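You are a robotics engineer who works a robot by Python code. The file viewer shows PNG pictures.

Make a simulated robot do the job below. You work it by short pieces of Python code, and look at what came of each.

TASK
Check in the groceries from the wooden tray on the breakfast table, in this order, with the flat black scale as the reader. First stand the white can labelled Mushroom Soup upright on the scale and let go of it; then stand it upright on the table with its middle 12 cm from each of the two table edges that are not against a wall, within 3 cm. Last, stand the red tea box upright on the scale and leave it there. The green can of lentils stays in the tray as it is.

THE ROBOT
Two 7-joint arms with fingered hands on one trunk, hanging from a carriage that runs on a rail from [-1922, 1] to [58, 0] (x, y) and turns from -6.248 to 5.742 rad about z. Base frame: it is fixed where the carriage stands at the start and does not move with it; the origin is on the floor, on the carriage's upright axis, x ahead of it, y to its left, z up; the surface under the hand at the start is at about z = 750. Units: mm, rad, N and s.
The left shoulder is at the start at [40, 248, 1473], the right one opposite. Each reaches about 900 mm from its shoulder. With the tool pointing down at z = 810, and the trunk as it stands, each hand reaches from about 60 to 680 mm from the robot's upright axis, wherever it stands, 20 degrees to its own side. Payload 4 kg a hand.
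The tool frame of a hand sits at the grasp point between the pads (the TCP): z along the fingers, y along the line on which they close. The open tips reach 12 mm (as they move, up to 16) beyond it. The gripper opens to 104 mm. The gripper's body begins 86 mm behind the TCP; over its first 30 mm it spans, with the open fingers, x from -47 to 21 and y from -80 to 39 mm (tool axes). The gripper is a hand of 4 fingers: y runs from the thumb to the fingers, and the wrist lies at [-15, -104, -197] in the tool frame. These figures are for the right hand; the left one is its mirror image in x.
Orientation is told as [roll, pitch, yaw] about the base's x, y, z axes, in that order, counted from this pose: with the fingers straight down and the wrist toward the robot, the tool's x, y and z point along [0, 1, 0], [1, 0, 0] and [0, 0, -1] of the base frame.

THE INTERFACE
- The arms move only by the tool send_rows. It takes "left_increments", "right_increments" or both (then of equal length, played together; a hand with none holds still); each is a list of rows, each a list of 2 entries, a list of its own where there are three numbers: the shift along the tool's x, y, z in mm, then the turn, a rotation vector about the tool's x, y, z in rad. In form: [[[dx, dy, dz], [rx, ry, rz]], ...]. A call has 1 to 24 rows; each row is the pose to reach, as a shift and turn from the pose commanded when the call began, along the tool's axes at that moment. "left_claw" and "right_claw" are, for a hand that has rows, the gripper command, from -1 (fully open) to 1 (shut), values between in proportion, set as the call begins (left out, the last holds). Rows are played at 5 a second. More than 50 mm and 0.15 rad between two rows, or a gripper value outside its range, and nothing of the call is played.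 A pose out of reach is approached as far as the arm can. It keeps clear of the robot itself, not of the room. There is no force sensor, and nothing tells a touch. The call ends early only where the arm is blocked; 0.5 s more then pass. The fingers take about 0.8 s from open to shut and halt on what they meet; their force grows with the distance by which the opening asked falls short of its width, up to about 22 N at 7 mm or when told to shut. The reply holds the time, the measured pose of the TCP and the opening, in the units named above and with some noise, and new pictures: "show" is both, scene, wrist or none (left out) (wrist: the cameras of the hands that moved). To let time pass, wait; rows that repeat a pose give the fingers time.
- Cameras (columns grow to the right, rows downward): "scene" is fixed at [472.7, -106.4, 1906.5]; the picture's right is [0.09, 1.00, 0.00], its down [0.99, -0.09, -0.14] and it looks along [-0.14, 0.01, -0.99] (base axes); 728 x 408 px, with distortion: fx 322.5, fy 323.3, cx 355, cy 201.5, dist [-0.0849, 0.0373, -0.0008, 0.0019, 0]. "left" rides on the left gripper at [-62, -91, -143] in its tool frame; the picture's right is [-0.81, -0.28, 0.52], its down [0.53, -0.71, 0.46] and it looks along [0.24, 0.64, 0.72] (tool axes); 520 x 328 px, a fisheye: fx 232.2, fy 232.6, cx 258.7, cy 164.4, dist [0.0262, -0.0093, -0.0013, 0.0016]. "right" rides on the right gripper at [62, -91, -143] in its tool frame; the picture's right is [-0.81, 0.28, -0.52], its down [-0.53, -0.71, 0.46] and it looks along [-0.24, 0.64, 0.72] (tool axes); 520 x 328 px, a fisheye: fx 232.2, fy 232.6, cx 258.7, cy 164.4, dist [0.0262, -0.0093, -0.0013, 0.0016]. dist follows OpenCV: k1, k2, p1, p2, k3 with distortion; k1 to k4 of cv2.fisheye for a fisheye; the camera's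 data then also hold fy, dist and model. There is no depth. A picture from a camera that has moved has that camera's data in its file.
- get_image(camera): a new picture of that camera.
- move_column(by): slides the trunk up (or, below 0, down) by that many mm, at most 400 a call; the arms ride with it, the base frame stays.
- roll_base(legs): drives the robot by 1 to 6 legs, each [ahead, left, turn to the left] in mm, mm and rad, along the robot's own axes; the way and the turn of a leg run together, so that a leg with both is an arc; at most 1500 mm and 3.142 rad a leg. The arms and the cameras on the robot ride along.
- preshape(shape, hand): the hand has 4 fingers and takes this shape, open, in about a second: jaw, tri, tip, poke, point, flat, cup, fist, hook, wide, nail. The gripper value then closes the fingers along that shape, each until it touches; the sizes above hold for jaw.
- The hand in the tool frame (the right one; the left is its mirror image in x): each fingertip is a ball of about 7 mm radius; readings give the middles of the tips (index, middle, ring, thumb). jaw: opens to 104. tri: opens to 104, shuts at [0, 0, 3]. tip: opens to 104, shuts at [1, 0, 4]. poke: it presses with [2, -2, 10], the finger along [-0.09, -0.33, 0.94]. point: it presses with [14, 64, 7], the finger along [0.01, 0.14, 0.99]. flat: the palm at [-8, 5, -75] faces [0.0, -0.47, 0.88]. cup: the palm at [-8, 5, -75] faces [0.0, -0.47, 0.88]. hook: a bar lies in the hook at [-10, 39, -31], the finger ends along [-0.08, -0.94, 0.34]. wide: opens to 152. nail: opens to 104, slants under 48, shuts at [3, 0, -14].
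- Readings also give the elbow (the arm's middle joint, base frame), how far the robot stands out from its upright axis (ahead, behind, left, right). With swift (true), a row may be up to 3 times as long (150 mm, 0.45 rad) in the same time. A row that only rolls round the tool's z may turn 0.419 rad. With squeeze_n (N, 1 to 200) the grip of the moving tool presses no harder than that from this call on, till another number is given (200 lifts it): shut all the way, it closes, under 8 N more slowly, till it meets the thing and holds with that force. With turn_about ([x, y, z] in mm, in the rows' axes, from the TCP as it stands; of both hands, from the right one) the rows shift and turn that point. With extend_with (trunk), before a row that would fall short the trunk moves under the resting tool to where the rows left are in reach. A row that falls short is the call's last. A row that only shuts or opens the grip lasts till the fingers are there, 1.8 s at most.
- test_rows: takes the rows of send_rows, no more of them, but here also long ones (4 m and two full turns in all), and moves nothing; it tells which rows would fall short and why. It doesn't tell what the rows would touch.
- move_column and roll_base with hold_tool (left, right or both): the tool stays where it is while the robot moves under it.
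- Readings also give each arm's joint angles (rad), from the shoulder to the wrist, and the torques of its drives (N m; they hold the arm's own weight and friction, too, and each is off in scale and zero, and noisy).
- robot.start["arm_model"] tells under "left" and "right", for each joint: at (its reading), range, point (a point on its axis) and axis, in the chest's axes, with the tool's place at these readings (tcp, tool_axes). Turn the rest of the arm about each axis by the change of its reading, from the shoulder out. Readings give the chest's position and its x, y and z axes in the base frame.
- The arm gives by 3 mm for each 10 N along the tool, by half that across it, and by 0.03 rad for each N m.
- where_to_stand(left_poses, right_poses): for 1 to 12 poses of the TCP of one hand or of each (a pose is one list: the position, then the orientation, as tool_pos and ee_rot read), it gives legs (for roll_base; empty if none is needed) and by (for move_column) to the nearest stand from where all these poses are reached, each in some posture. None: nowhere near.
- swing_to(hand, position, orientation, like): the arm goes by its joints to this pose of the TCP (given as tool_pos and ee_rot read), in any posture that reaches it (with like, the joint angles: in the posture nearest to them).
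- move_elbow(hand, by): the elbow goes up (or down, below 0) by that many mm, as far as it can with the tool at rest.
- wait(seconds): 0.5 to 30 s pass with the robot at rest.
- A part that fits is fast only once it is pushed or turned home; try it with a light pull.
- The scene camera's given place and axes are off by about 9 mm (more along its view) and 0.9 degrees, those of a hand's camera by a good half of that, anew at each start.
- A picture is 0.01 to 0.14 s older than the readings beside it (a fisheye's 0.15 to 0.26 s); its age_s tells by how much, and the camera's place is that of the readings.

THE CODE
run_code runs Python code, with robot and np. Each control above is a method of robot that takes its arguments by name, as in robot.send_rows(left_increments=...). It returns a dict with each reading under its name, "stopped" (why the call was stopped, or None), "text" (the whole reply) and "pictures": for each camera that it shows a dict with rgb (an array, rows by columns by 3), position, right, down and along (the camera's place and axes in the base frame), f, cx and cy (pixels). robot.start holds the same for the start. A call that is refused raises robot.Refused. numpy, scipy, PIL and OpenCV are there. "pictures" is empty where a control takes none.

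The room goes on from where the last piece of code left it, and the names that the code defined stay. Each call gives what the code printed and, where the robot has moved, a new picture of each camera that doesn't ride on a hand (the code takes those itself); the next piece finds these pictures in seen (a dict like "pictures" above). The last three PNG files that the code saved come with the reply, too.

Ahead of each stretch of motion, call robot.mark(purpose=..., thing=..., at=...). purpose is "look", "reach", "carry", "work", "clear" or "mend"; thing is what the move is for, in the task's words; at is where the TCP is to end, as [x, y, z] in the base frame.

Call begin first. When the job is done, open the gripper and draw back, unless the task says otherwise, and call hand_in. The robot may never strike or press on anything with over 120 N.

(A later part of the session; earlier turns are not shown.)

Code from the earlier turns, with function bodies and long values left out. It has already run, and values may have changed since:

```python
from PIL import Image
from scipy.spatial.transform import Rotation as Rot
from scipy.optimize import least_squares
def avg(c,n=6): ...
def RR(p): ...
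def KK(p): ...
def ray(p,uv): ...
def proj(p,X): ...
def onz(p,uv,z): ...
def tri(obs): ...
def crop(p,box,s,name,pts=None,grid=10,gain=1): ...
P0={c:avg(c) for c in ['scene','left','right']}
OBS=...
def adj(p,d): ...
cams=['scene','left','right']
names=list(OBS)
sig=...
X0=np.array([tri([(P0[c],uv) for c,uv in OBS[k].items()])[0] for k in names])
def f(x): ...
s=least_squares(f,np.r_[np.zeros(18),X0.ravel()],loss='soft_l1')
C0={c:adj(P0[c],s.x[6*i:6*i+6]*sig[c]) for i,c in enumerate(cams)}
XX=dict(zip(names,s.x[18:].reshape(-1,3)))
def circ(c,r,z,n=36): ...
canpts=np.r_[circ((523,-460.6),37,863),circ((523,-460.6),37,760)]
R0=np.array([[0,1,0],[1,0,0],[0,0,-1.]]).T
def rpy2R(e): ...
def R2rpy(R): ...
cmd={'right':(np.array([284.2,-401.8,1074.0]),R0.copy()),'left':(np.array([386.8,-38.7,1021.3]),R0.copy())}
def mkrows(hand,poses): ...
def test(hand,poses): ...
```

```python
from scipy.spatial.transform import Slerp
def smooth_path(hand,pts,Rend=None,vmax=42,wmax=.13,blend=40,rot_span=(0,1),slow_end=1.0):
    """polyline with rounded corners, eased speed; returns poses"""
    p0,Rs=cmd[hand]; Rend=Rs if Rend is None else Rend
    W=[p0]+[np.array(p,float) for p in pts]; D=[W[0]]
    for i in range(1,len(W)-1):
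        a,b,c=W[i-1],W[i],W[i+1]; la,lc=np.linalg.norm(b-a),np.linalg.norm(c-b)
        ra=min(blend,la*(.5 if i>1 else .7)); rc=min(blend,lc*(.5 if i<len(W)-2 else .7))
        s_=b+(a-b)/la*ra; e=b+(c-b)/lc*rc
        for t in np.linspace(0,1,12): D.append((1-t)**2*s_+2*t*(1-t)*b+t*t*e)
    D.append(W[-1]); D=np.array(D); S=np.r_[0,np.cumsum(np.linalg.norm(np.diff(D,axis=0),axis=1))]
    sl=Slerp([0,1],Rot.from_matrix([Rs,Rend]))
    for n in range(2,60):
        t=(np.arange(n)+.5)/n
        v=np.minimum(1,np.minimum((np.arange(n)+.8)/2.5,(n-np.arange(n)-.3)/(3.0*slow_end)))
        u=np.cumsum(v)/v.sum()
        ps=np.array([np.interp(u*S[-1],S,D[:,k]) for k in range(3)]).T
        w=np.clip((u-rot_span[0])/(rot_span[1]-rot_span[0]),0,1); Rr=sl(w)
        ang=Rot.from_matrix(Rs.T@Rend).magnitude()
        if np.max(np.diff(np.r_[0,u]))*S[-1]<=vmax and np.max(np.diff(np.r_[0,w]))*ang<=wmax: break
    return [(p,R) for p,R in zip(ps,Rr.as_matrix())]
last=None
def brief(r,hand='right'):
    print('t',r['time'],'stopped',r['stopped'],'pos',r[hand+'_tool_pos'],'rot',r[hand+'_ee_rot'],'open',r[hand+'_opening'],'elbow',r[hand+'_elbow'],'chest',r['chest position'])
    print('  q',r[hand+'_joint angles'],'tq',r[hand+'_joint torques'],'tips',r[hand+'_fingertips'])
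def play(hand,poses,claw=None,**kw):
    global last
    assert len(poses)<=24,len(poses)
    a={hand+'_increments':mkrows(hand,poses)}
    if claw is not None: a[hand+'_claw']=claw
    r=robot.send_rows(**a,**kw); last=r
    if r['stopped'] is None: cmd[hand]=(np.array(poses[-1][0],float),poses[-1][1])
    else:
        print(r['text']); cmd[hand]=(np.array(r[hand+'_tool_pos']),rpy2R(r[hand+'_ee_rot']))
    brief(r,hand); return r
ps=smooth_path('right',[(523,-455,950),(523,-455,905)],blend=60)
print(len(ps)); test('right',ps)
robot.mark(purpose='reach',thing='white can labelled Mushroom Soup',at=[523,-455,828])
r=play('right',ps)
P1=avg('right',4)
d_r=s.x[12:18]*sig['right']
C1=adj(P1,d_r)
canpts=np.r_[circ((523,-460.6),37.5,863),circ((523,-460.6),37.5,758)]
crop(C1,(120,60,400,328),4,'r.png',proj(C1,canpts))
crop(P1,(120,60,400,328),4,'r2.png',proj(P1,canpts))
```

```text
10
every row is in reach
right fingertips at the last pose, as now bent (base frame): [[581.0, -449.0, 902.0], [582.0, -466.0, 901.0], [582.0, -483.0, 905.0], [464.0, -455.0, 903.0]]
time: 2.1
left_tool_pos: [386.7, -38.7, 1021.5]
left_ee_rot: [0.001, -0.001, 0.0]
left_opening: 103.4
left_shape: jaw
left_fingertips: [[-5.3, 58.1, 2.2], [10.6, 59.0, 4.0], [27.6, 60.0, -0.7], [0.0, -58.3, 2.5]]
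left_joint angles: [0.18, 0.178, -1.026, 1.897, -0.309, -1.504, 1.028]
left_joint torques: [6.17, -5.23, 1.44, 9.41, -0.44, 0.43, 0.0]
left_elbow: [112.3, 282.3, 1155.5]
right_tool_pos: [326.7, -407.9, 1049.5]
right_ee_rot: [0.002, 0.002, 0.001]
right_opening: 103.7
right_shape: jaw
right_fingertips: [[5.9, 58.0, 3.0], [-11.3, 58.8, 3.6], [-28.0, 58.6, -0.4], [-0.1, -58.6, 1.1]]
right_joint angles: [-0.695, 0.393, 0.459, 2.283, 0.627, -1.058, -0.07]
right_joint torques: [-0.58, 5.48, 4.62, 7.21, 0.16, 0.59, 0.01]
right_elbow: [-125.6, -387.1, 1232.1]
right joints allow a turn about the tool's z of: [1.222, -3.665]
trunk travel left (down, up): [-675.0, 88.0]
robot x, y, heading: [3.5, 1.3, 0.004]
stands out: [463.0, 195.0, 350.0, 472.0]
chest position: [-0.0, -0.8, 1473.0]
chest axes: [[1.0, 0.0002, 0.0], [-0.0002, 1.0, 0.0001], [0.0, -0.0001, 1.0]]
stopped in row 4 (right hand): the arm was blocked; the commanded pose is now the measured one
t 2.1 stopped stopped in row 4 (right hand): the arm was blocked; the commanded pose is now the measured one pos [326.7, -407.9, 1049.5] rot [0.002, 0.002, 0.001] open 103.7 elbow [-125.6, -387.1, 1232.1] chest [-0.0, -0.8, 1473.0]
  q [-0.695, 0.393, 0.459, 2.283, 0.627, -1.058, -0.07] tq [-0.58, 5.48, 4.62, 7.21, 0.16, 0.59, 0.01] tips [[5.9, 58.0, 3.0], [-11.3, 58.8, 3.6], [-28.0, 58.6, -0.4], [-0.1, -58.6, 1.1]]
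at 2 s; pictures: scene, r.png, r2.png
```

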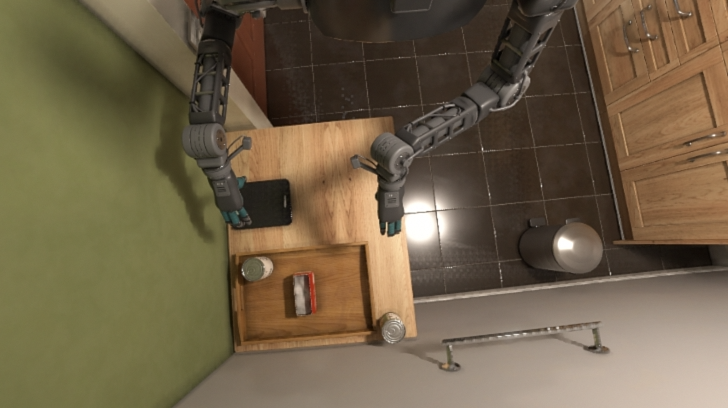

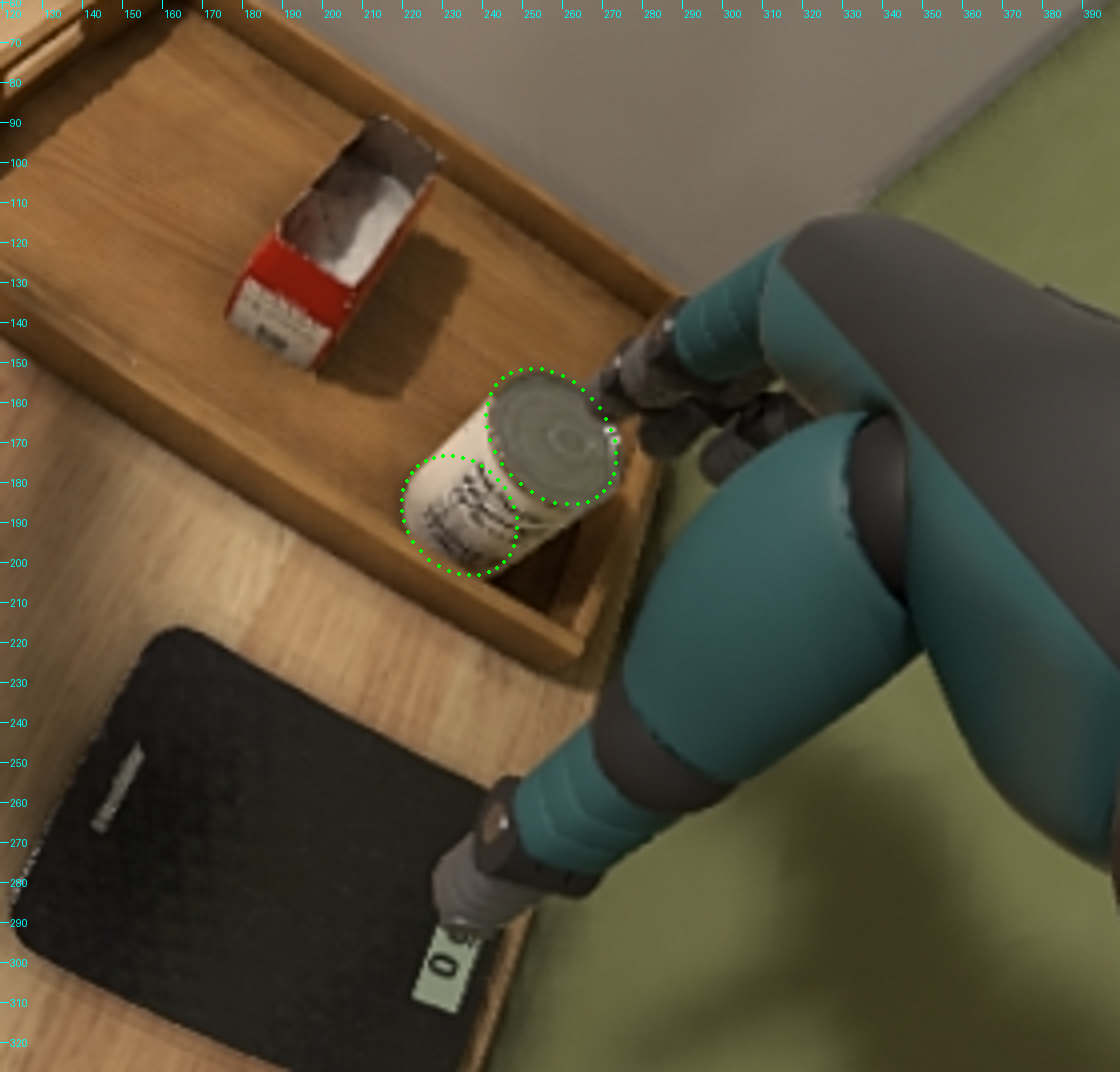

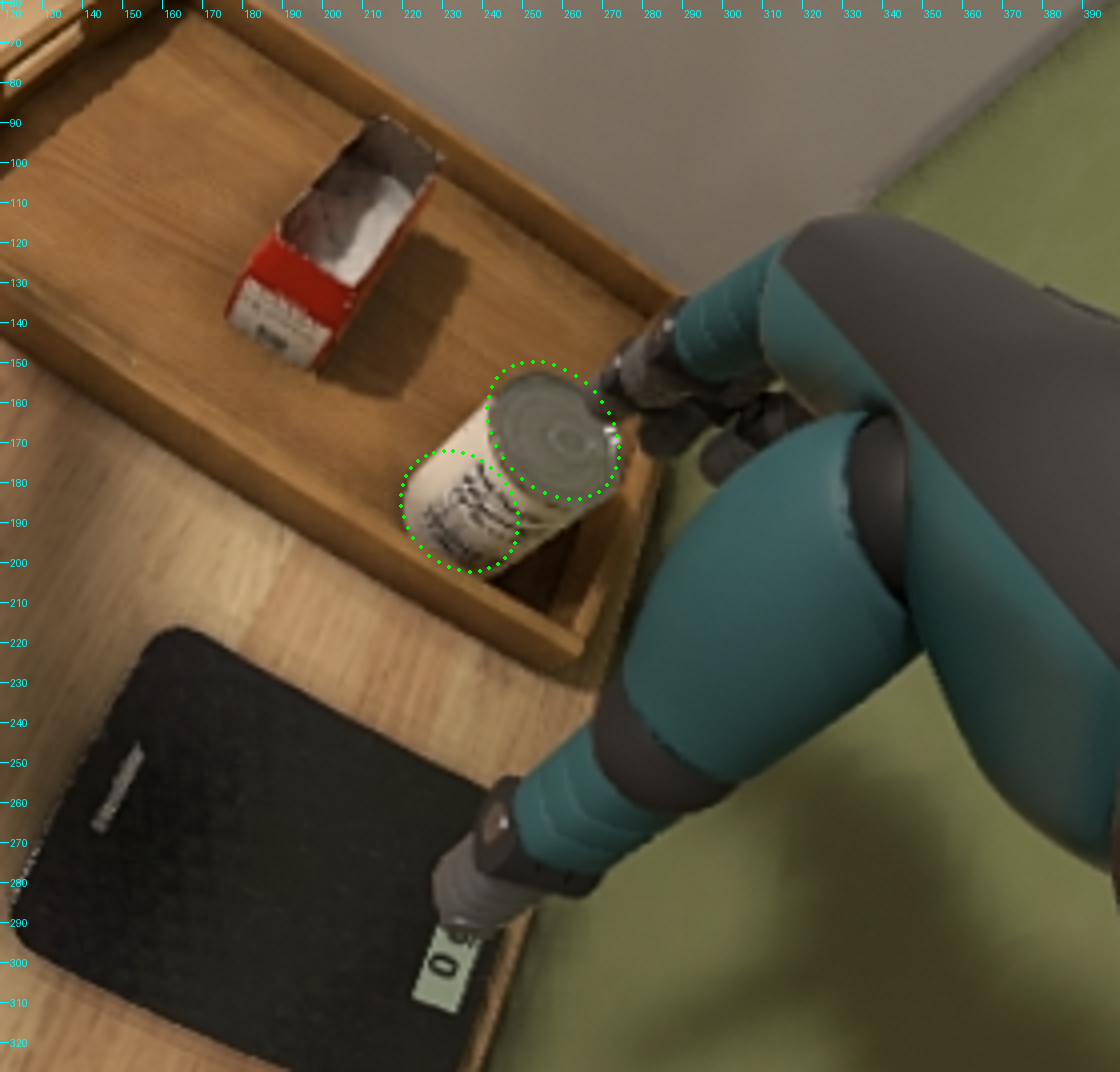

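```python
S1=adj(avg('scene',6),s.x[0:6]*sig['scene'])
el=np.array(last['right_elbow'])
crop(S1,(90,0,330,190),5,'s.png',proj(S1,[el,[40,-248,1473],[222,-423,1246]]),gain=1.5)
crop(C0['scene'],(90,0,330,190),5,'s0.png',proj(S1,[[-167.6,-367.2,1254.3]]),gain=1.5)
Image.fromarray(np.clip(S1['rgb']*1.3,0,255).astype(np.uint8)).resize((1456,816),Image.BICUBIC).save('full.png')
```

```text
at 2 s; pictures: s.png, s0.png, full.png
```

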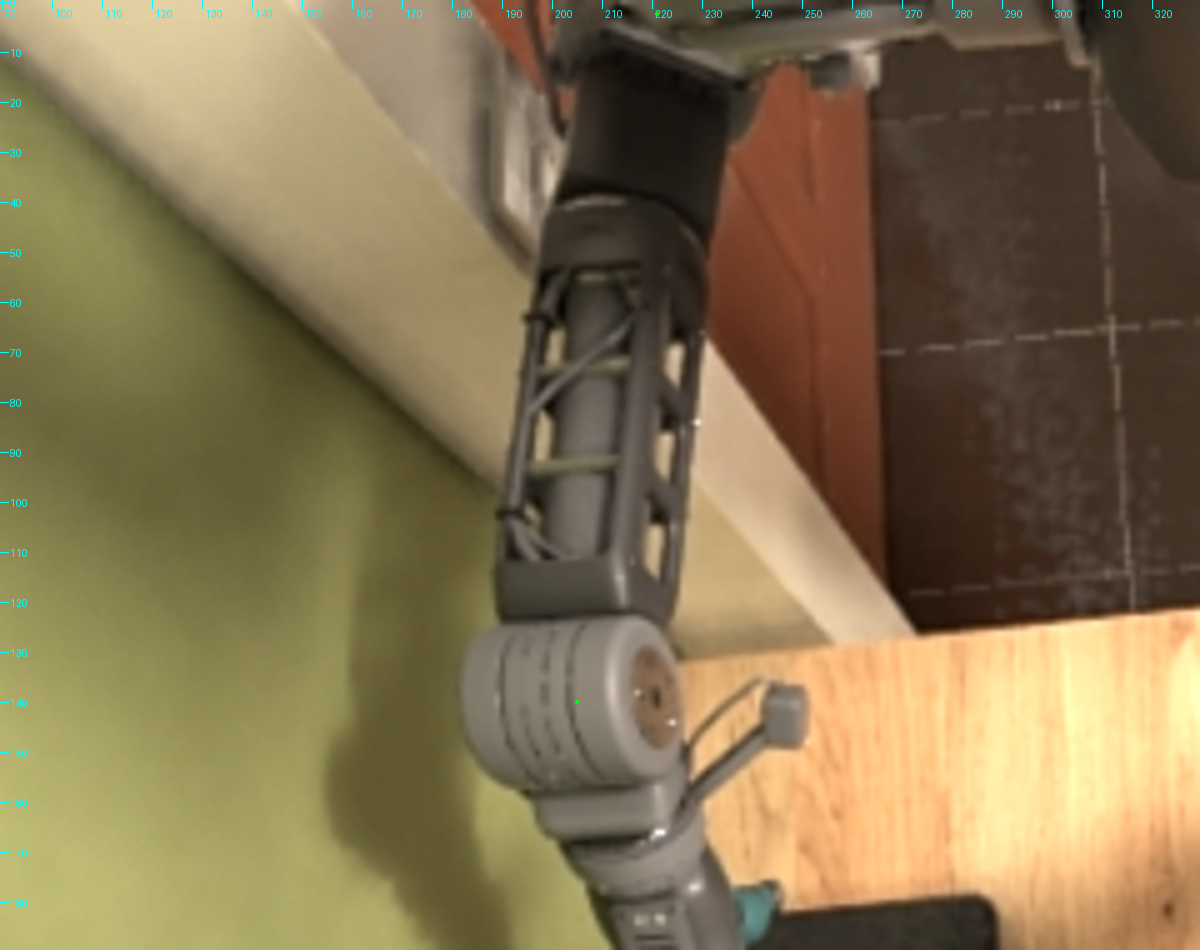

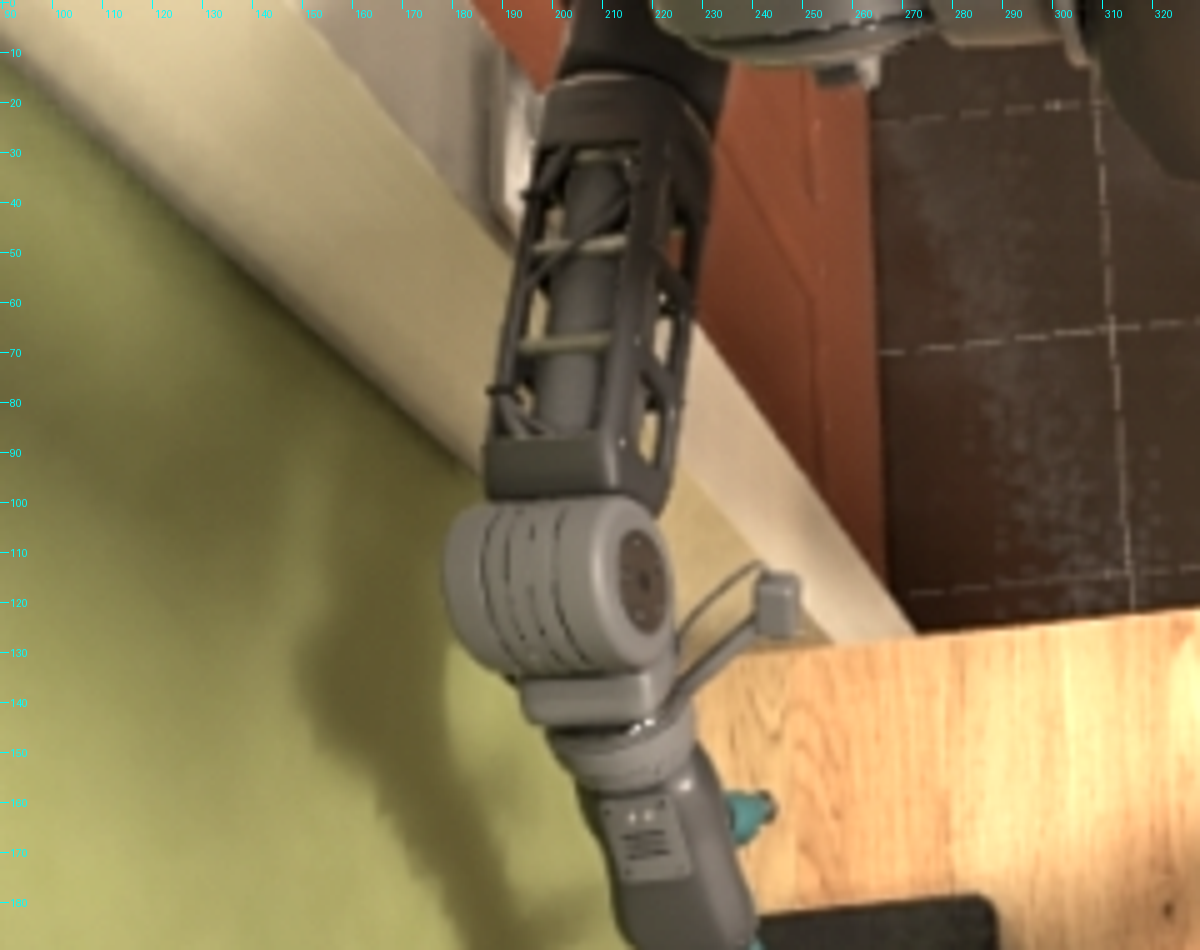

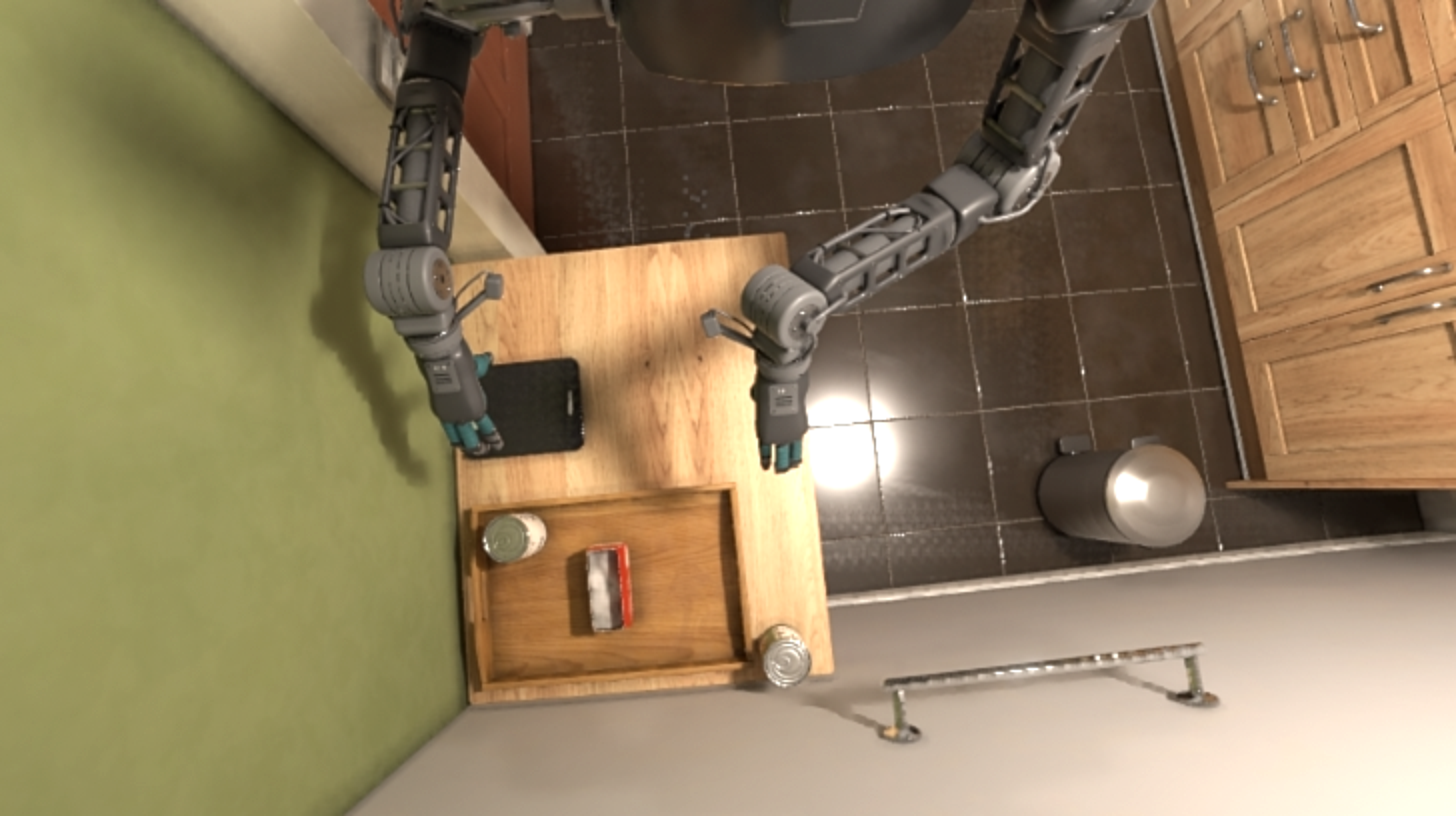

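```python
def ony(p,uv,y):
    d=ray(p,uv); return p['position']+d*(y-p['position'][1])/d[1]
def onx(p,uv,x):
    d=ray(p,uv); return p['position']+d*(x-p['position'][0])/d[0]
for uv in [(90,13),(140,55),(188,96)]: print('inner',ony(S1,uv,-590).round())
for x in [0,-10,-20]:
  for uv in [(147,0),(195,55),(230,97),(256,128)]: print('corner',x,onx(S1,uv,x).round())
for y in [-470,-450]:
  for uv in [(231,67),(272.5,126)]: print('rear',ony(S1,uv,y).round())
for uv in [(263.5,20),(266,110)]: print('floor line',onz(S1,uv,0).round())
AM=robot.start['arm_model']
def fk(hand,q,chest=(0,-.8,1473)):
    m=AM[hand]; R=np.eye(3); t=np.zeros(3); pts=[]; axs=[]
    for i in range(7):
        p=np.array(m['point'][i]); a=np.array(m['axis'][i]); a=a/np.linalg.norm(a)
        pts.append(R@p+t+chest); axs.append(R@a)
        Ri=Rot.from_rotvec(a*(q[i]-m['at'][i])).as_matrix()
        t=R@(p-Ri@p)+t; R=R@Ri
    return R@np.array(m['tcp'])+t+chest, R@np.array(m['tool_axes']).T, np.array(pts), np.array(axs)
print(fk('right',last['right_joint angles']))
```

```text
inner [ -13. -590. 1369.]
inner [ -15. -590. 1226.]
inner [ -18. -590. 1003.]
corner 0 [  -0. -457. 1399.]
corner 0 [   0. -456. 1223.]
corner 0 [   0. -459. 1000.]
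corner 0 [   0. -463.  735.]
corner -10 [ -10. -464. 1388.]
corner -10 [ -10. -463. 1209.]
corner -10 [ -10. -466.  981.]
corner -10 [ -10. -470.  710.]
corner -20 [ -20. -471. 1377.]
corner -20 [ -20. -470. 1194.]
corner -20 [ -20. -474.  962.]
corner -20 [ -20. -478.  686.]
rear [-126. -470.  958.]
rear [-119. -470.  445.]
rear [ -93. -450. 1010.]
rear [ -86. -450.  526.]
floor line [-1051.  -607.    -0.]
floor line [-410. -616.    0.]
(array([ 326.50335369, -408.85636945, 1050.99234878]), array([[-1.50898854e-03,  9.99992236e-01, -3.64281487e-03],
       [ 9.99998886e-01,  1.50896770e-03, -1.39614576e-05],
       [-8.45453210e-06, -3.64285174e-03, -9.99993390e-01]]), array([[  40.        , -177.3       , 1473.        ],
       [  40.        , -249.1       , 1473.        ],
       [ -17.55951337, -286.30582834, 1403.96422118],
       [-127.39954033, -385.894205  , 1229.12674318],
       [ -13.75043705, -409.76266394, 1218.10095561],
       [ 222.82709516, -423.96159417, 1248.55832966],
       [ 255.77101975, -423.8996123 , 1204.54112859]]), array([[ 0.00000000e+00, -1.00000000e+00,  0.00000000e+00],
       [-7.68071159e-01,  0.00000000e+00,  6.40364502e-01],
       [-5.91510809e-01, -3.82975064e-01, -7.09538627e-01],
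       [-1.20443998e-01, -8.28170612e-01,  5.47381659e-01],
       [ 9.90017016e-01, -5.95480591e-02,  1.27751074e-01],
       [-5.45370135e-02, -9.97633243e-01, -4.18763208e-02],
       [ 5.98940417e-01,  9.16944067e-04, -8.00793067e-01]]))
at 2 s; pictures: none, as the robot has not moved
```

```python
def jac(hand,q,chest=(0,-.8,1473)):
    p,R,pts,axs=fk(hand,q,chest); return np.r_[np.cross(axs,p-pts).T/1000,axs.T]
def ikstep(hand,q,p,R,chest=(0,-.8,1473)):
    q=np.array(q,float)
    for i in range(30):
        pp,Rr,_,_=fk(hand,q,chest); e=np.r_[(np.array(p)-pp)/1000,Rot.from_matrix(R@Rr.T).as_rotvec()]
        if np.linalg.norm(e)<1e-6: break
        J=jac(hand,q,chest); q+=J.T@np.linalg.solve(J@J.T+1e-5*np.eye(6),e)
    return q
qa=np.array(robot.start['right_joint angles']); qb=np.array(last['right_joint angles'])
pa=fk('right',qa)[0]; pb,Rb_,_,_=fk('right',qb); q=qa.copy()
for t in np.linspace(0,1,10): q=ikstep('right',q,pa+(pb-pa)*t,Rb_)
print('min-norm',q.round(3),'real',qb,fk('right',q)[2][3].round())
def nulldir(hand,q,chest=(0,-.8,1473)): return np.linalg.svd(jac(hand,q,chest))[2][-1]
q=qb.copy(); n=nulldir('right',q)
if fk('right',q+.01*n)[2][3][2]>fk('right',q)[2][3][2]: n=-n
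for i in range(14):
    print(i,q.round(2),fk('right',q)[2][3].round())
    for k in range(4):
        m=nulldir('right',q); n=m*np.sign(m@n); q=ikstep('right',q+.03*n,pb,Rb_)
r=robot.test_rows(right_increments=mkrows('right',[((523,-455,905),R0)])); print(r)
q=qb.copy()
for t in np.linspace(0,1,11):
    q=ikstep('right',q,pb+(np.array([523,-455,905])-pb)*t,R0); print(t.round(1),fk('right',q)[2][3].round())
```

```text
min-norm [-0.693  0.39   0.46   2.283  0.627 -1.06  -0.073] real [-0.695  0.393  0.459  2.283  0.627 -1.058 -0.07 ] [-127. -385. 1228.]
0 [-0.7   0.39  0.46  2.28  0.63 -1.06 -0.07] [-127. -386. 1229.]
1 [-0.66  0.32  0.48  2.28  0.62 -1.1  -0.14] [-123. -364. 1216.]
2 [-0.62  0.25  0.5   2.28  0.61 -1.15 -0.21] [-117. -342. 1203.]
3 [-0.57  0.17  0.52  2.28  0.59 -1.19 -0.28] [-110. -320. 1192.]
4 [-0.53  0.1   0.54  2.28  0.57 -1.23 -0.35] [-100. -298. 1183.]
5 [-0.49  0.03  0.57  2.28  0.55 -1.27 -0.42] [ -89. -276. 1175.]
6 [-0.44 -0.04  0.6   2.28  0.53 -1.31 -0.49] [ -76. -255. 1169.]
7 [-0.4  -0.1   0.63  2.28  0.5  -1.35 -0.55] [ -62. -234. 1164.]
8 [-0.35 -0.17  0.67  2.28  0.47 -1.39 -0.62] [ -47. -214. 1161.]
9 [-0.3  -0.23  0.71  2.28  0.45 -1.42 -0.69] [ -31. -196. 1159.]
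10 [-0.24 -0.28  0.75  2.28  0.41 -1.45 -0.76] [ -14. -178. 1160.]
11 [-0.19 -0.34  0.8   2.28  0.38 -1.48 -0.82] [   3. -162. 1161.]
12 [-0.13 -0.39  0.85  2.28  0.35 -1.5  -0.89] [  21. -147. 1164.]
13 [-0.07 -0.44  0.9   2.28  0.32 -1.52 -0.95] [  39. -134. 1168.]
{'stopped': None, 'text': 'every row is in reach\nright fingertips at the last pose, as now bent (base frame): [[581.0, -450.0, 903.0], [582.0, -467.0, 902.0], [582.0, -484.0, 906.0], [464.0, -456.0, 905.0]]', 'every row is in reach': '', 'right fingertips at the last pose, as now bent (base frame)': [[581.0, -450.0, 903.0], [582.0, -467.0, 902.0], [582.0, -484.0, 906.0], [464.0, -456.0, 905.0]], 'pictures': {}}
0.0 [-128. -385. 1229.]
0.1 [-109. -390. 1220.]
0.2 [ -89. -394. 1211.]
0.3 [ -69. -397. 1204.]
0.4 [ -49. -399. 1198.]
0.5 [ -29. -400. 1193.]
0.6 [  -8. -401. 1188.]
0.7 [  14. -400. 1185.]
0.8 [  36. -399. 1183.]
0.9 [  59. -397. 1183.]
1.0 [  84. -394. 1184.]
at 2 s; pictures: scene
```

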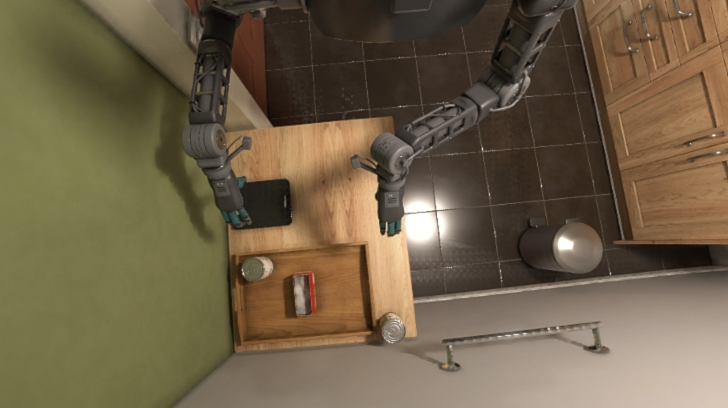

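```python
def seg(a,b,n=12): return a+(b-a)*np.linspace(0,1,n)[:,None]
def body(hand,q,chest):
    p,R,pts,_=fk(hand,q,chest); sx=1 if hand=='right' else -1
    T=lambda v:p+R@np.array([sx*v[0],v[1],v[2]])
    parts=[(seg(pts[1],pts[3]),60),(pts[3][None],78),(seg(pts[3],pts[5]),52),(pts[5][None],62),(seg(pts[5],T([-11,-10,-80])),50),(seg(T([-11,45,-60]),T([-11,55,-10]),4),36),(seg(T([0,-50,-80]),T([0,-58,0]),4),22),(T([62,-91,-143])[None],28)]
    return np.concatenate([np.c_[a,np.full(len(a),r)] for a,r in parts]),pts
qL=np.array(last['left_joint angles'])
def clear(q,chest):
    B,pts=body('right',q,chest); L,_=body('left',qL,chest)
    dx=np.maximum(0,np.maximum(-128-B[:,0],B[:,0]+10)); dy=np.maximum(0,B[:,1]+464)
    st=np.min(np.hypot(dx,dy)-B[:,3]); wl=np.min(B[:,1]+585-B[:,3])
    lf=np.min(np.linalg.norm(B[:,None,:3]-L[None,:,:3],axis=2)-B[:,3,None]-L[None,:,3])
    return np.array([st,wl,lf]),pts
def sim(q,poses,chest,name=''):
    m=np.full(3,1e9); lim=np.array(AM['right']['range']); ml=9
    for p,R in poses:
        q=ikstep('right',q,p,R,chest); c,pts=clear(q,chest); m=np.minimum(m,c); ml=min(ml,np.min(np.minimum(q-lim[:,0],lim[:,1]-q)))
    print(name,len(poses),'stub/wall/left',m.round(),'limit',round(ml,2),'elbow',pts[3].round(),'q',q.round(2)); return q
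print('now',clear(qb,(0,-.8,1473))[0])
def tuck(q,dz):
    p,R,pts,_=fk('right',q); z0=pts[3][2]; n=nulldir('right',q)
    if fk('right',q+.01*n)[2][3][2]>z0: n=-n
    while fk('right',q)[2][3][2]>z0+dz:
        m=nulldir('right',q); n=m*np.sign(m@n); q=ikstep('right',q+.01*n,p,R)
    return q
Rbox=Rot.from_euler('y',-.3).as_matrix()@rpy2R([0,0,-np.pi/2])
save=cmd['right']
for dz,col in [(-45,-100),(-55,-100)]:
    print('---',dz,col); q=tuck(qb,dz); ch=np.array([0,-.8,1473+col]); cmd['right']=(save[0]+[0,0,col],R0)
    for nm,pts,Re in [('can',[(523,-455,935),(523,-455,828)],R0),('scale',[(523,-455,885),(297,-434,885),(297,-434,836)],R0),('table',[(297,-434,870),(128,-56,870),(128,-56,820)],R0),
                   ('box',[(128,-56,920),(250,-300,920),(620,-311,890)],Rbox),('down',[(620,-311,805)],Rbox),('scale',[(620,-311,860),(297,-440,860),(297,-440,812)],Rbox),('away',[(297,-440,900),(270,-380,960)],Rbox)]:
        ps=smooth_path('right',pts,Re,rot_span=(.15,1)); q=sim(q,ps,ch,nm); cmd['right']=ps[-1]
cmd['right']=save
```

```text
now [1.05794999e-01 9.90384058e+01 1.98868155e+02]
--- -45 -100
can 10 stub/wall/left [ 47.  53. 198.] limit 0.26 elbow [  91. -345. 1066.] q [ 0.07  0.27  0.31  1.39  0.49 -0.94 -0.43]
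scale 10 stub/wall/left [ 47.  53. 215.] limit 0.45 elbow [-121. -298. 1094.] q [-0.6   0.1   0.51  1.98  0.68 -0.9  -0.54]
table 14 stub/wall/left [50. 74. 93.] limit -0.29 elbow [-206.  -55. 1284.] q [-1.34 -0.62 -0.25  2.07 -0.02 -0.17 -0.64]
box 20 stub/wall/left [161. 183. -48.] limit -0.59 elbow [ 231.  -82. 1169.] q [ 0.69 -0.62  0.96  1.21 -1.52 -0.89  1.5 ]
down 4 stub/wall/left [161. 183. -46.] limit -0.19 elbow [ 240. -131. 1144.] q [ 0.66 -0.45  0.94  0.88 -1.6  -0.83  1.78]
scale 13 stub/wall/left [161.  54. -44.] limit -0.44 elbow [  71.  -44. 1122.] q [ 0.07 -0.77  1.13  1.96 -0.47 -0.59  0.61]
away 7 stub/wall/left [161.  54.  57.] limit -0.77 elbow [  61.   40. 1224.] q [ 0.02 -1.17  0.98  2.48 -0.56 -0.71  0.45]
--- -55 -100
can 10 stub/wall/left [ 74.  53. 194.] limit 0.26 elbow [  98. -327. 1062.] q [ 0.09  0.21  0.38  1.39  0.45 -0.97 -0.5 ]
scale 10 stub/wall/left [ 64.  53. 196.] limit 0.42 elbow [-108. -271. 1084.] q [-0.55  0.02  0.57  1.98  0.66 -0.96 -0.63]
table 14 stub/wall/left [64. 74. 93.] limit -0.3 elbow [-202.  -48. 1288.] q [-1.35 -0.65 -0.24  2.07  0.12 -0.17 -0.8 ]
box 20 stub/wall/left [161. 183. -48.] limit -0.62 elbow [ 235.  -78. 1175.] q [ 0.72 -0.63  1.01  1.21 -1.56 -0.86  1.5 ]
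down 4 stub/wall/left [161. 183. -47.] limit -0.21 elbow [ 242. -128. 1148.] q [ 0.68 -0.46  0.99  0.88 -1.64 -0.81  1.78]
scale 13 stub/wall/left [161.  54. -46.] limit -0.46 elbow [  81.  -41. 1126.] q [ 0.12 -0.78  1.18  1.96 -0.45 -0.57  0.55]
away 7 stub/wall/left [161.  54.  48.] limit -0.79 elbow [  69.   42. 1229.] q [ 0.09 -1.19  1.04  2.48 -0.54 -0.7   0.42]
at 2 s; pictures: none, as the robot has not moved
```

```python
import itertools,io,contextlib
lim=np.array(AM['right']['range'])
def sim2(q,poses,chest):
    m=np.full(3,1e9); ml=9
    for p,R in poses:
        q=ikstep('right',q,p,R,chest); c,pts=clear(q,chest); m=np.minimum(m,c); ml=min(ml,np.min(np.minimum(q-lim[:,0],lim[:,1]-q)))
    return q,m,ml,pts[3]
Ry=lambda y:rpy2R([0,0,y])
for dz,col,yt in itertools.product([-30,-42],[0,-100],[0,.5,1.0,1.4]):
    q=tuck(qb,dz); ch=np.array([0,-.8,1473+col]); cmd['right']=(save[0]+[0,0,col],R0); out=[]
    for nm,pts,Re in [('can',[(523,-455,935),(523,-455,828)],R0),('scale',[(523,-455,885),(297,-434,885),(297,-434,836)],R0),('table',[(297,-434,870),(128,-56,870),(128,-56,820)],Ry(yt))]:
        ps=smooth_path('right',pts,Re,rot_span=(.15,1)); q,m,ml,e=sim2(q,ps,ch); cmd['right']=ps[-1]; out.append(f'{nm} {m.round()} {ml:.2f}')
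    print(dz,col,yt,' | '.join(out),e.round(),q.round(2))
cmd['right']=save
```

```text
-30 0 0 can [ 29.  53. 197.] 0.27 | scale [ 33.  53. 207.] 0.56 | table [ 33.  74. 122.] -0.17 [-180.  -77. 1305.] [-1.03 -0.55 -0.05  1.71  0.03 -0.05 -0.58]
-30 0 0.5 can [ 29.  53. 197.] 0.27 | scale [ 33.  53. 207.] 0.56 | table [ 33.  74. 116.] 0.10 [-201. -189. 1262.] [-0.94 -0.16 -0.23  1.78  0.2  -0.3  -0.75]
-30 0 1.0 can [ 29.  53. 197.] 0.27 | scale [ 33.  53. 207.] 0.56 | table [ 33.  74. 113.] 0.23 [-165. -293. 1223.] [-0.78  0.17 -0.39  1.8   0.43 -0.53 -0.96]
-30 0 1.4 can [ 29.  53. 197.] 0.27 | scale [ 33.  53. 207.] 0.56 | table [ 33.  74. 116.] 0.30 [-112. -346. 1202.] [-0.6   0.35 -0.54  1.79  0.62 -0.72 -1.17]
-30 -100 0 can [ 15.  53. 198.] 0.26 | scale [ 16.  53. 224.] 0.45 | table [31. 74. 93.] -0.27 [-211.  -63. 1281.] [-1.33 -0.59 -0.26  2.07 -0.17 -0.17 -0.47]
-30 -100 0.5 can [ 15.  53. 198.] 0.26 | scale [ 16.  53. 224.] 0.45 | table [31. 74. 86.] -0.10 [-239. -181. 1219.] [-1.16 -0.18 -0.3   2.14  0.04 -0.46 -0.67]
-30 -100 1.0 can [ 15.  53. 198.] 0.26 | scale [ 16.  53. 224.] 0.45 | table [31. 74. 83.] 0.07 [-207. -288. 1163.] [-0.96  0.16 -0.37  2.17  0.29 -0.74 -0.88]
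-30 -100 1.4 can [ 15.  53. 198.] 0.26 | scale [ 16.  53. 224.] 0.45 | table [31. 74. 86.] 0.15 [-152. -349. 1129.] [-0.76  0.36 -0.46  2.15  0.49 -0.94 -1.06]
-42 0 0 can [ 52.  53. 191.] 0.27 | scale [ 46.  53. 195.] 0.56 | table [ 46.  74. 122.] -0.19 [-179.  -75. 1306.] [-1.03 -0.56 -0.05  1.71  0.14 -0.05 -0.7 ]
-42 0 0.5 can [ 52.  53. 191.] 0.27 | scale [ 46.  53. 195.] 0.56 | table [ 46.  74. 116.] 0.09 [-201. -176. 1265.] [-0.95 -0.21 -0.19  1.78  0.29 -0.31 -0.88]
-42 0 1.0 can [ 52.  53. 191.] 0.27 | scale [ 46.  53. 195.] 0.56 | table [ 46.  74. 113.] 0.21 [-173. -270. 1228.] [-0.81  0.09 -0.33  1.8   0.47 -0.57 -1.09]
-42 0 1.4 can [ 52.  53. 191.] 0.27 | scale [ 46.  53. 195.] 0.56 | table [ 46.  74. 116.] 0.29 [-129. -321. 1204.] [-0.65  0.27 -0.45  1.79  0.62 -0.77 -1.28]
-42 -100 0 can [ 40.  53. 198.] 0.26 | scale [ 40.  53. 220.] 0.45 | table [46. 74. 93.] -0.28 [-207.  -56. 1284.] [-1.34 -0.61 -0.26  2.07 -0.05 -0.17 -0.6 ]
-42 -100 0.5 can [ 40.  53. 198.] 0.26 | scale [ 40.  53. 220.] 0.45 | table [46. 74. 86.] -0.12 [-238. -162. 1226.] [-1.18 -0.25 -0.28  2.14  0.12 -0.47 -0.81]
-42 -100 1.0 can [ 40.  53. 198.] 0.26 | scale [ 40.  53. 220.] 0.45 | table [46. 74. 83.] 0.04 [-215. -260. 1170.] [-0.99  0.06 -0.32  2.17  0.33 -0.76 -1.01]
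-42 -100 1.4 can [ 40.  53. 198.] 0.26 | scale [ 40.  53. 220.] 0.45 | table [46. 74. 86.] 0.15 [-168. -321. 1132.] [-0.8   0.26 -0.4   2.15  0.49 -0.99 -1.17]
at 2 s; pictures: none, as the robot has not moved
```

```python
robot.mark(purpose='mend',thing='right elbow, away from the wall stub',at=[327,-408,1050])
r=robot.move_elbow(hand='right',by=-48); last=r; brief(r)
q=np.array(r['right_joint angles']); ch=np.array(r['chest position'])
ps=smooth_path('right',[(523,-455,945),(523,-455,905)],blend=60)
sim(q,ps,ch,'to can')
```

```text
t 3.3 stopped None pos [326.3, -407.7, 1049.3] rot [0.004, 0.002, 0.003] open 103.7 elbow [-103.5, -302.2, 1186.3] chest [-0.1, -0.7, 1472.6]
  q [-0.543, 0.119, 0.538, 2.283, 0.578, -1.223, -0.335] tq [0.78, 4.58, 3.17, 8.11, 0.14, 0.53, 0.01] tips [[5.9, 58.0, 3.0], [-11.3, 58.8, 3.6], [-28.0, 58.6, -0.4], [-0.1, -58.6, 1.1]]
to can 9 stub/wall/left [ 54.  53. 198.] limit 0.27 elbow [  96. -343. 1166.] q [ 0.09  0.27  0.3   1.31  0.5  -0.88 -0.47]
at 3 s; pictures: scene
```

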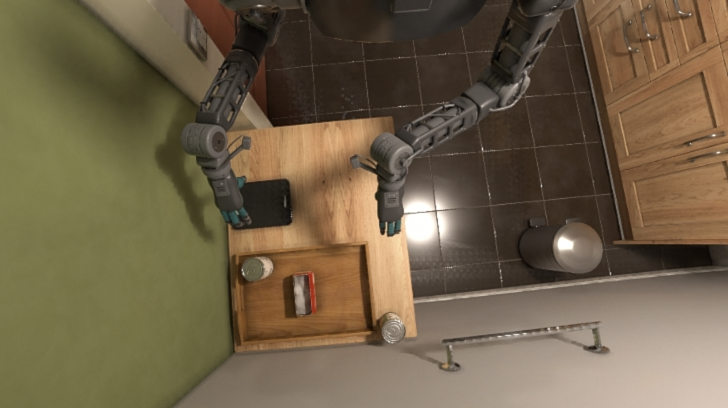

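```python
S2=adj(avg('scene',8),s.x[0:6]*sig['scene'])
crop(S2,(150,0,250,90),10,'s.png',gain=1.6)
crop(C0['scene'],(150,0,250,90),10,'s0.png',gain=1.6)
for uv in [(187,8),(187,42),(205,62),(207,33)]: print(uv,ony(S2,uv,-468).round())
print([np.round(c['rgb'][300:400,500:700].mean((0,1)),1) for c in (C0['scene'],S1,S2)])
print([np.round(c['rgb'][150:300,20:120].mean((0,1)),1) for c in (C0['scene'],S1,S2)])
```

```text
(187, 8) [-117. -468. 1237.]
(187, 42) [ -26. -468. 1237.]
(205, 62) [ -30. -468. 1145.]
(207, 33) [-125. -468. 1132.]
[array([171. , 155.8, 141.6]), array([171.1, 155.8, 141.6]), array([171. , 155.7, 141.6])]
[array([123.2, 120.7,  75.1]), array([123. , 120.6,  75. ]), array([122.9, 120.5,  75. ])]
at 3 s; pictures: s.png, s0.png
```

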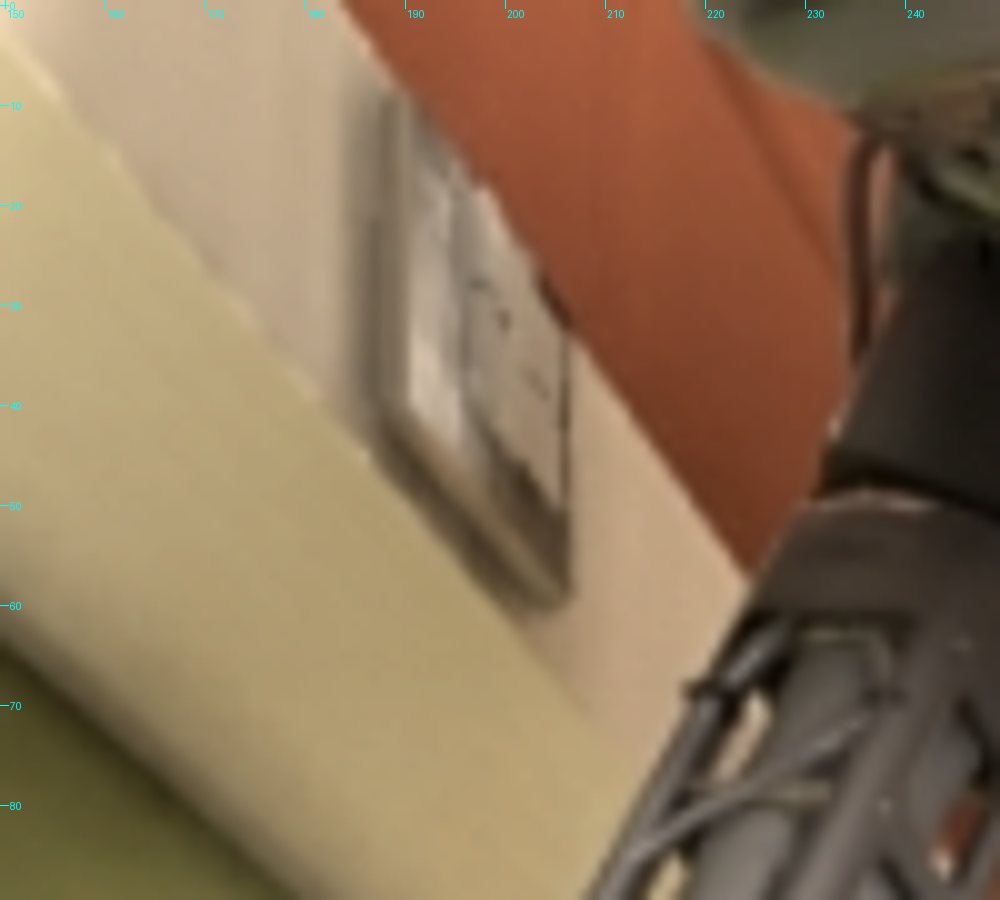

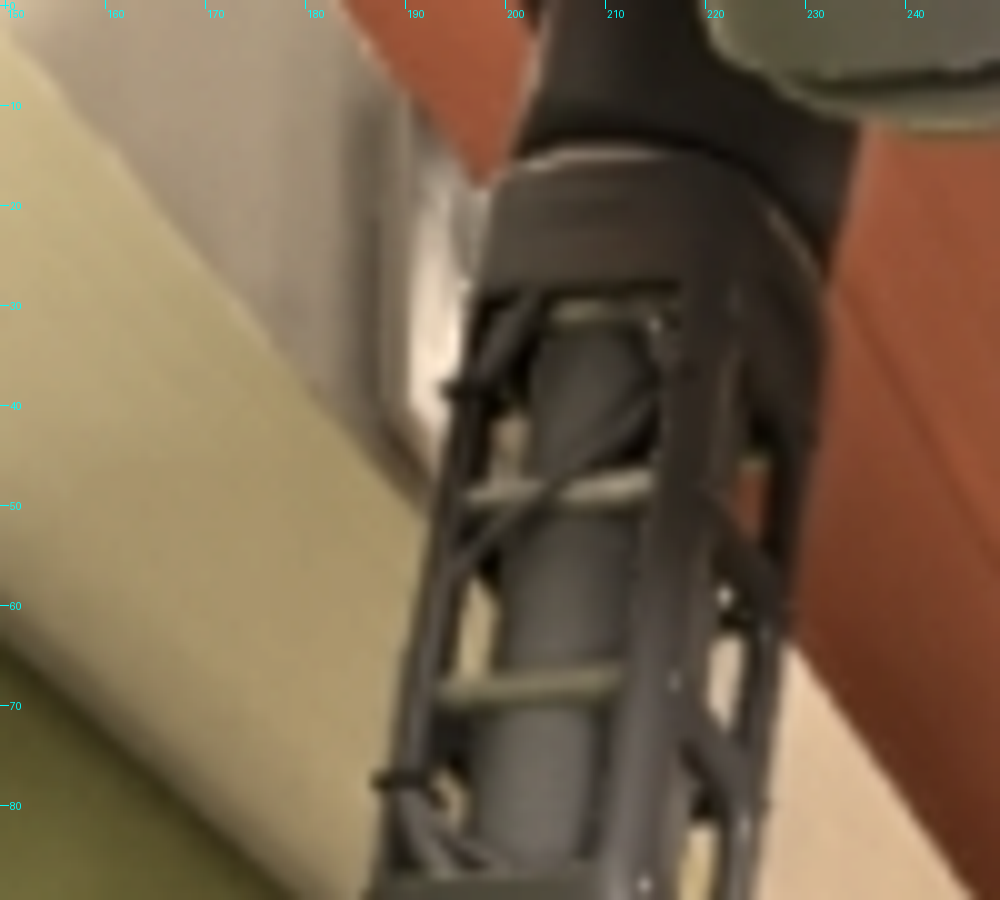

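```python
cmd['right']=(np.array([326.5,-407.8,1049.4]),rpy2R([.003,.002,.002]))
ps=smooth_path('right',[(523,-455,945),(523,-455,905)],R0,blend=60,vmax=36)
robot.mark(purpose='reach',thing='white can labelled Mushroom Soup',at=[523,-455,828])
r=play('right',ps)
P1=avg('right',4); C1=adj(P1,d_r)
crop(C1,(120,60,400,328),4,'r.png',proj(C1,canpts))
```

```text
t 5.7 stopped None pos [521.9, -457.3, 905.8] rot [0.002, 0.004, 0.003] open 103.7 elbow [90.6, -359.3, 1168.3] chest [-0.1, -0.8, 1473.0]
  q [0.073, 0.318, 0.248, 1.304, 0.538, -0.86, -0.419] tq [10.92, 7.49, 2.55, 7.73, 0.26, 0.63, 0.0] tips [[5.9, 58.0, 3.0], [-11.3, 58.8, 3.6], [-28.0, 58.6, -0.4], [-0.1, -58.6, 1.1]]
at 6 s; pictures: scene, r.png
```

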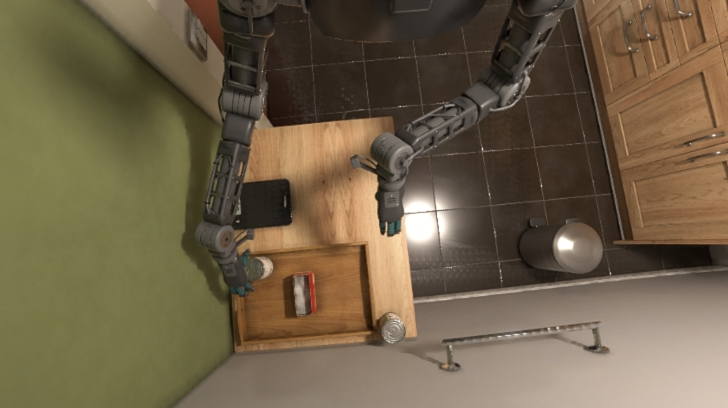

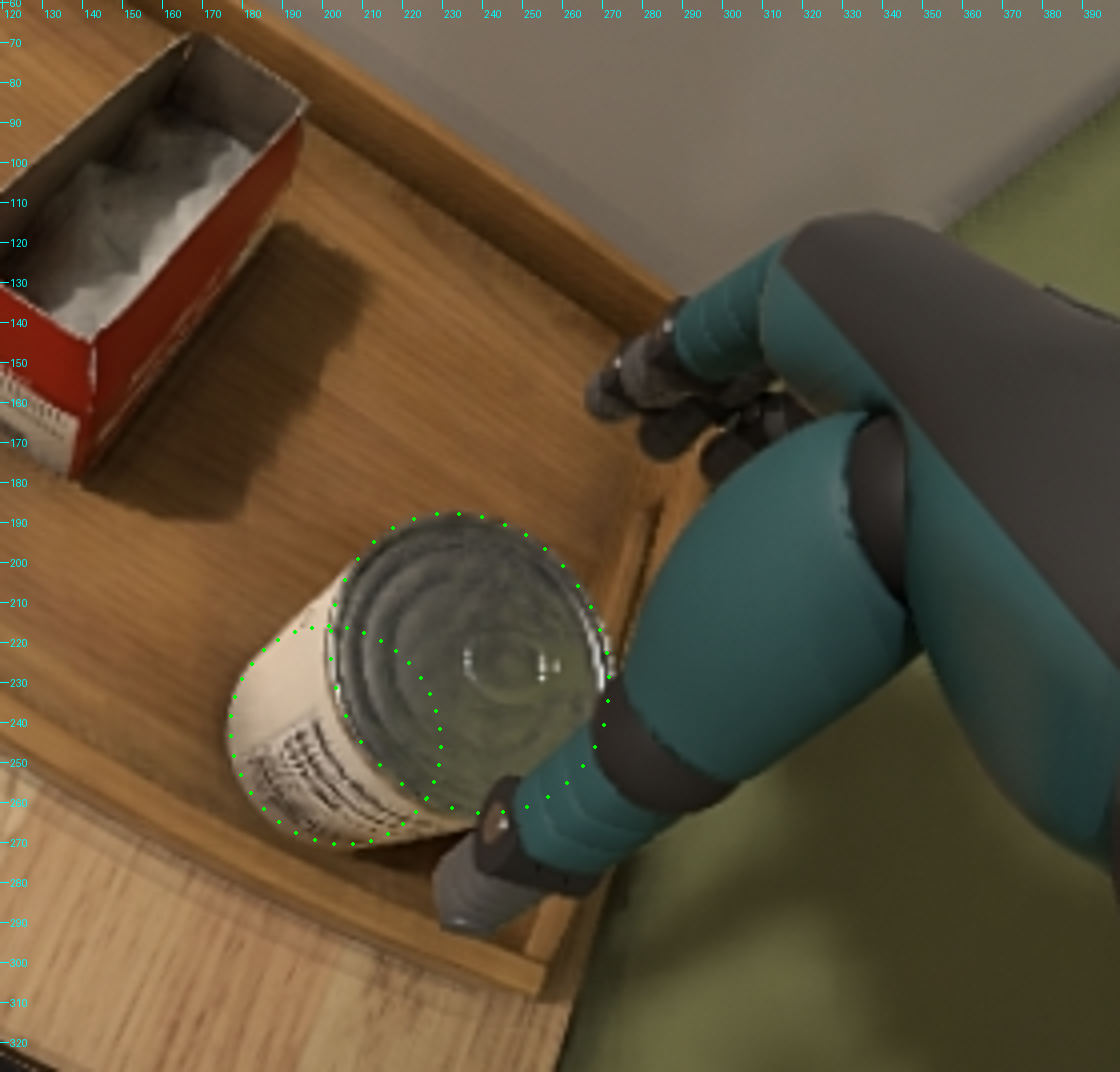

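```python
ps=smooth_path('right',[(523.5,-453.5,830)],R0,vmax=28)
r=play('right',ps)
r=play('right',[ps[-1]],claw=1,squeeze_n=22)
P2=avg('right',3); C2=adj(P2,d_r)
crop(C2,(120,60,400,328),4,'r.png',proj(C2,canpts))
```

```text
time: 7.6
left_tool_pos: [389.6, -40.6, 1021.3]
left_ee_rot: [-0.003, -0.005, -0.001]
left_opening: 103.8
left_shape: jaw
left_fingertips: [[-5.3, 58.1, 2.2], [10.6, 59.0, 4.0], [27.6, 60.0, -0.7], [0.0, -58.3, 2.5]]
left_joint angles: [0.178, 0.18, -1.028, 1.897, -0.311, -1.501, 1.03]
left_joint torques: [5.94, -5.01, 1.74, 9.83, -0.38, 0.27, -0.04]
left_elbow: [112.3, 282.3, 1155.5]
right_tool_pos: [551.2, -466.0, 873.2]
right_ee_rot: [-0.03, -0.189, -0.022]
right_opening: 91.8
right_shape: jaw
right_fingertips: [[8.2, 44.7, 6.4], [-9.0, 45.7, 4.8], [-27.2, 55.9, 1.6], [-0.1, -58.6, 1.1]]
right_joint angles: [0.103, 0.3, 0.229, 1.112, 0.716, -0.527, -0.625]
right_joint torques: [-1.97, 4.5, 0.24, -2.77, -1.35, -1.9, -0.19]
right_elbow: [102.9, -349.7, 1169.2]
right joints allow a turn about the tool's z of: [2.094, -0.873]
trunk travel left (down, up): [-676.0, 87.0]
robot x, y, heading: [3.3, 1.3, 0.004]
stands out: [616.0, 94.0, 350.0, 529.0]
chest position: [1.1, -0.5, 1473.2]
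chest axes: [[1.0, 0.0002, 0.0023], [-0.0002, 1.0, -0.0011], [-0.0023, 0.0011, 1.0]]
stopped in row 5 (right hand): the arm was blocked; the commanded pose is now the measured one
t 7.6 stopped stopped in row 5 (right hand): the arm was blocked; the commanded pose is now the measured one pos [551.2, -466.0, 873.2] rot [-0.03, -0.189, -0.022] open 91.8 elbow [102.9, -349.7, 1169.2] chest [1.1, -0.5, 1473.2]
  q [0.103, 0.3, 0.229, 1.112, 0.716, -0.527, -0.625] tq [-1.97, 4.5, 0.24, -2.77, -1.35, -1.9, -0.19] tips [[8.2, 44.7, 6.4], [-9.0, 45.7, 4.8], [-27.2, 55.9, 1.6], [-0.1, -58.6, 1.1]]
Traceback (most recent call last):
  File "code15", line 4, in <module>
    r=play('right',[ps[-1]],claw=1,squeeze_n=22)
  File "code6", line 32, in play
    r=robot.send_rows(**a,**kw); last=r
Refused: row 1 steps farther than a row can; nothing moved
at 8 s; pictures: scene
```

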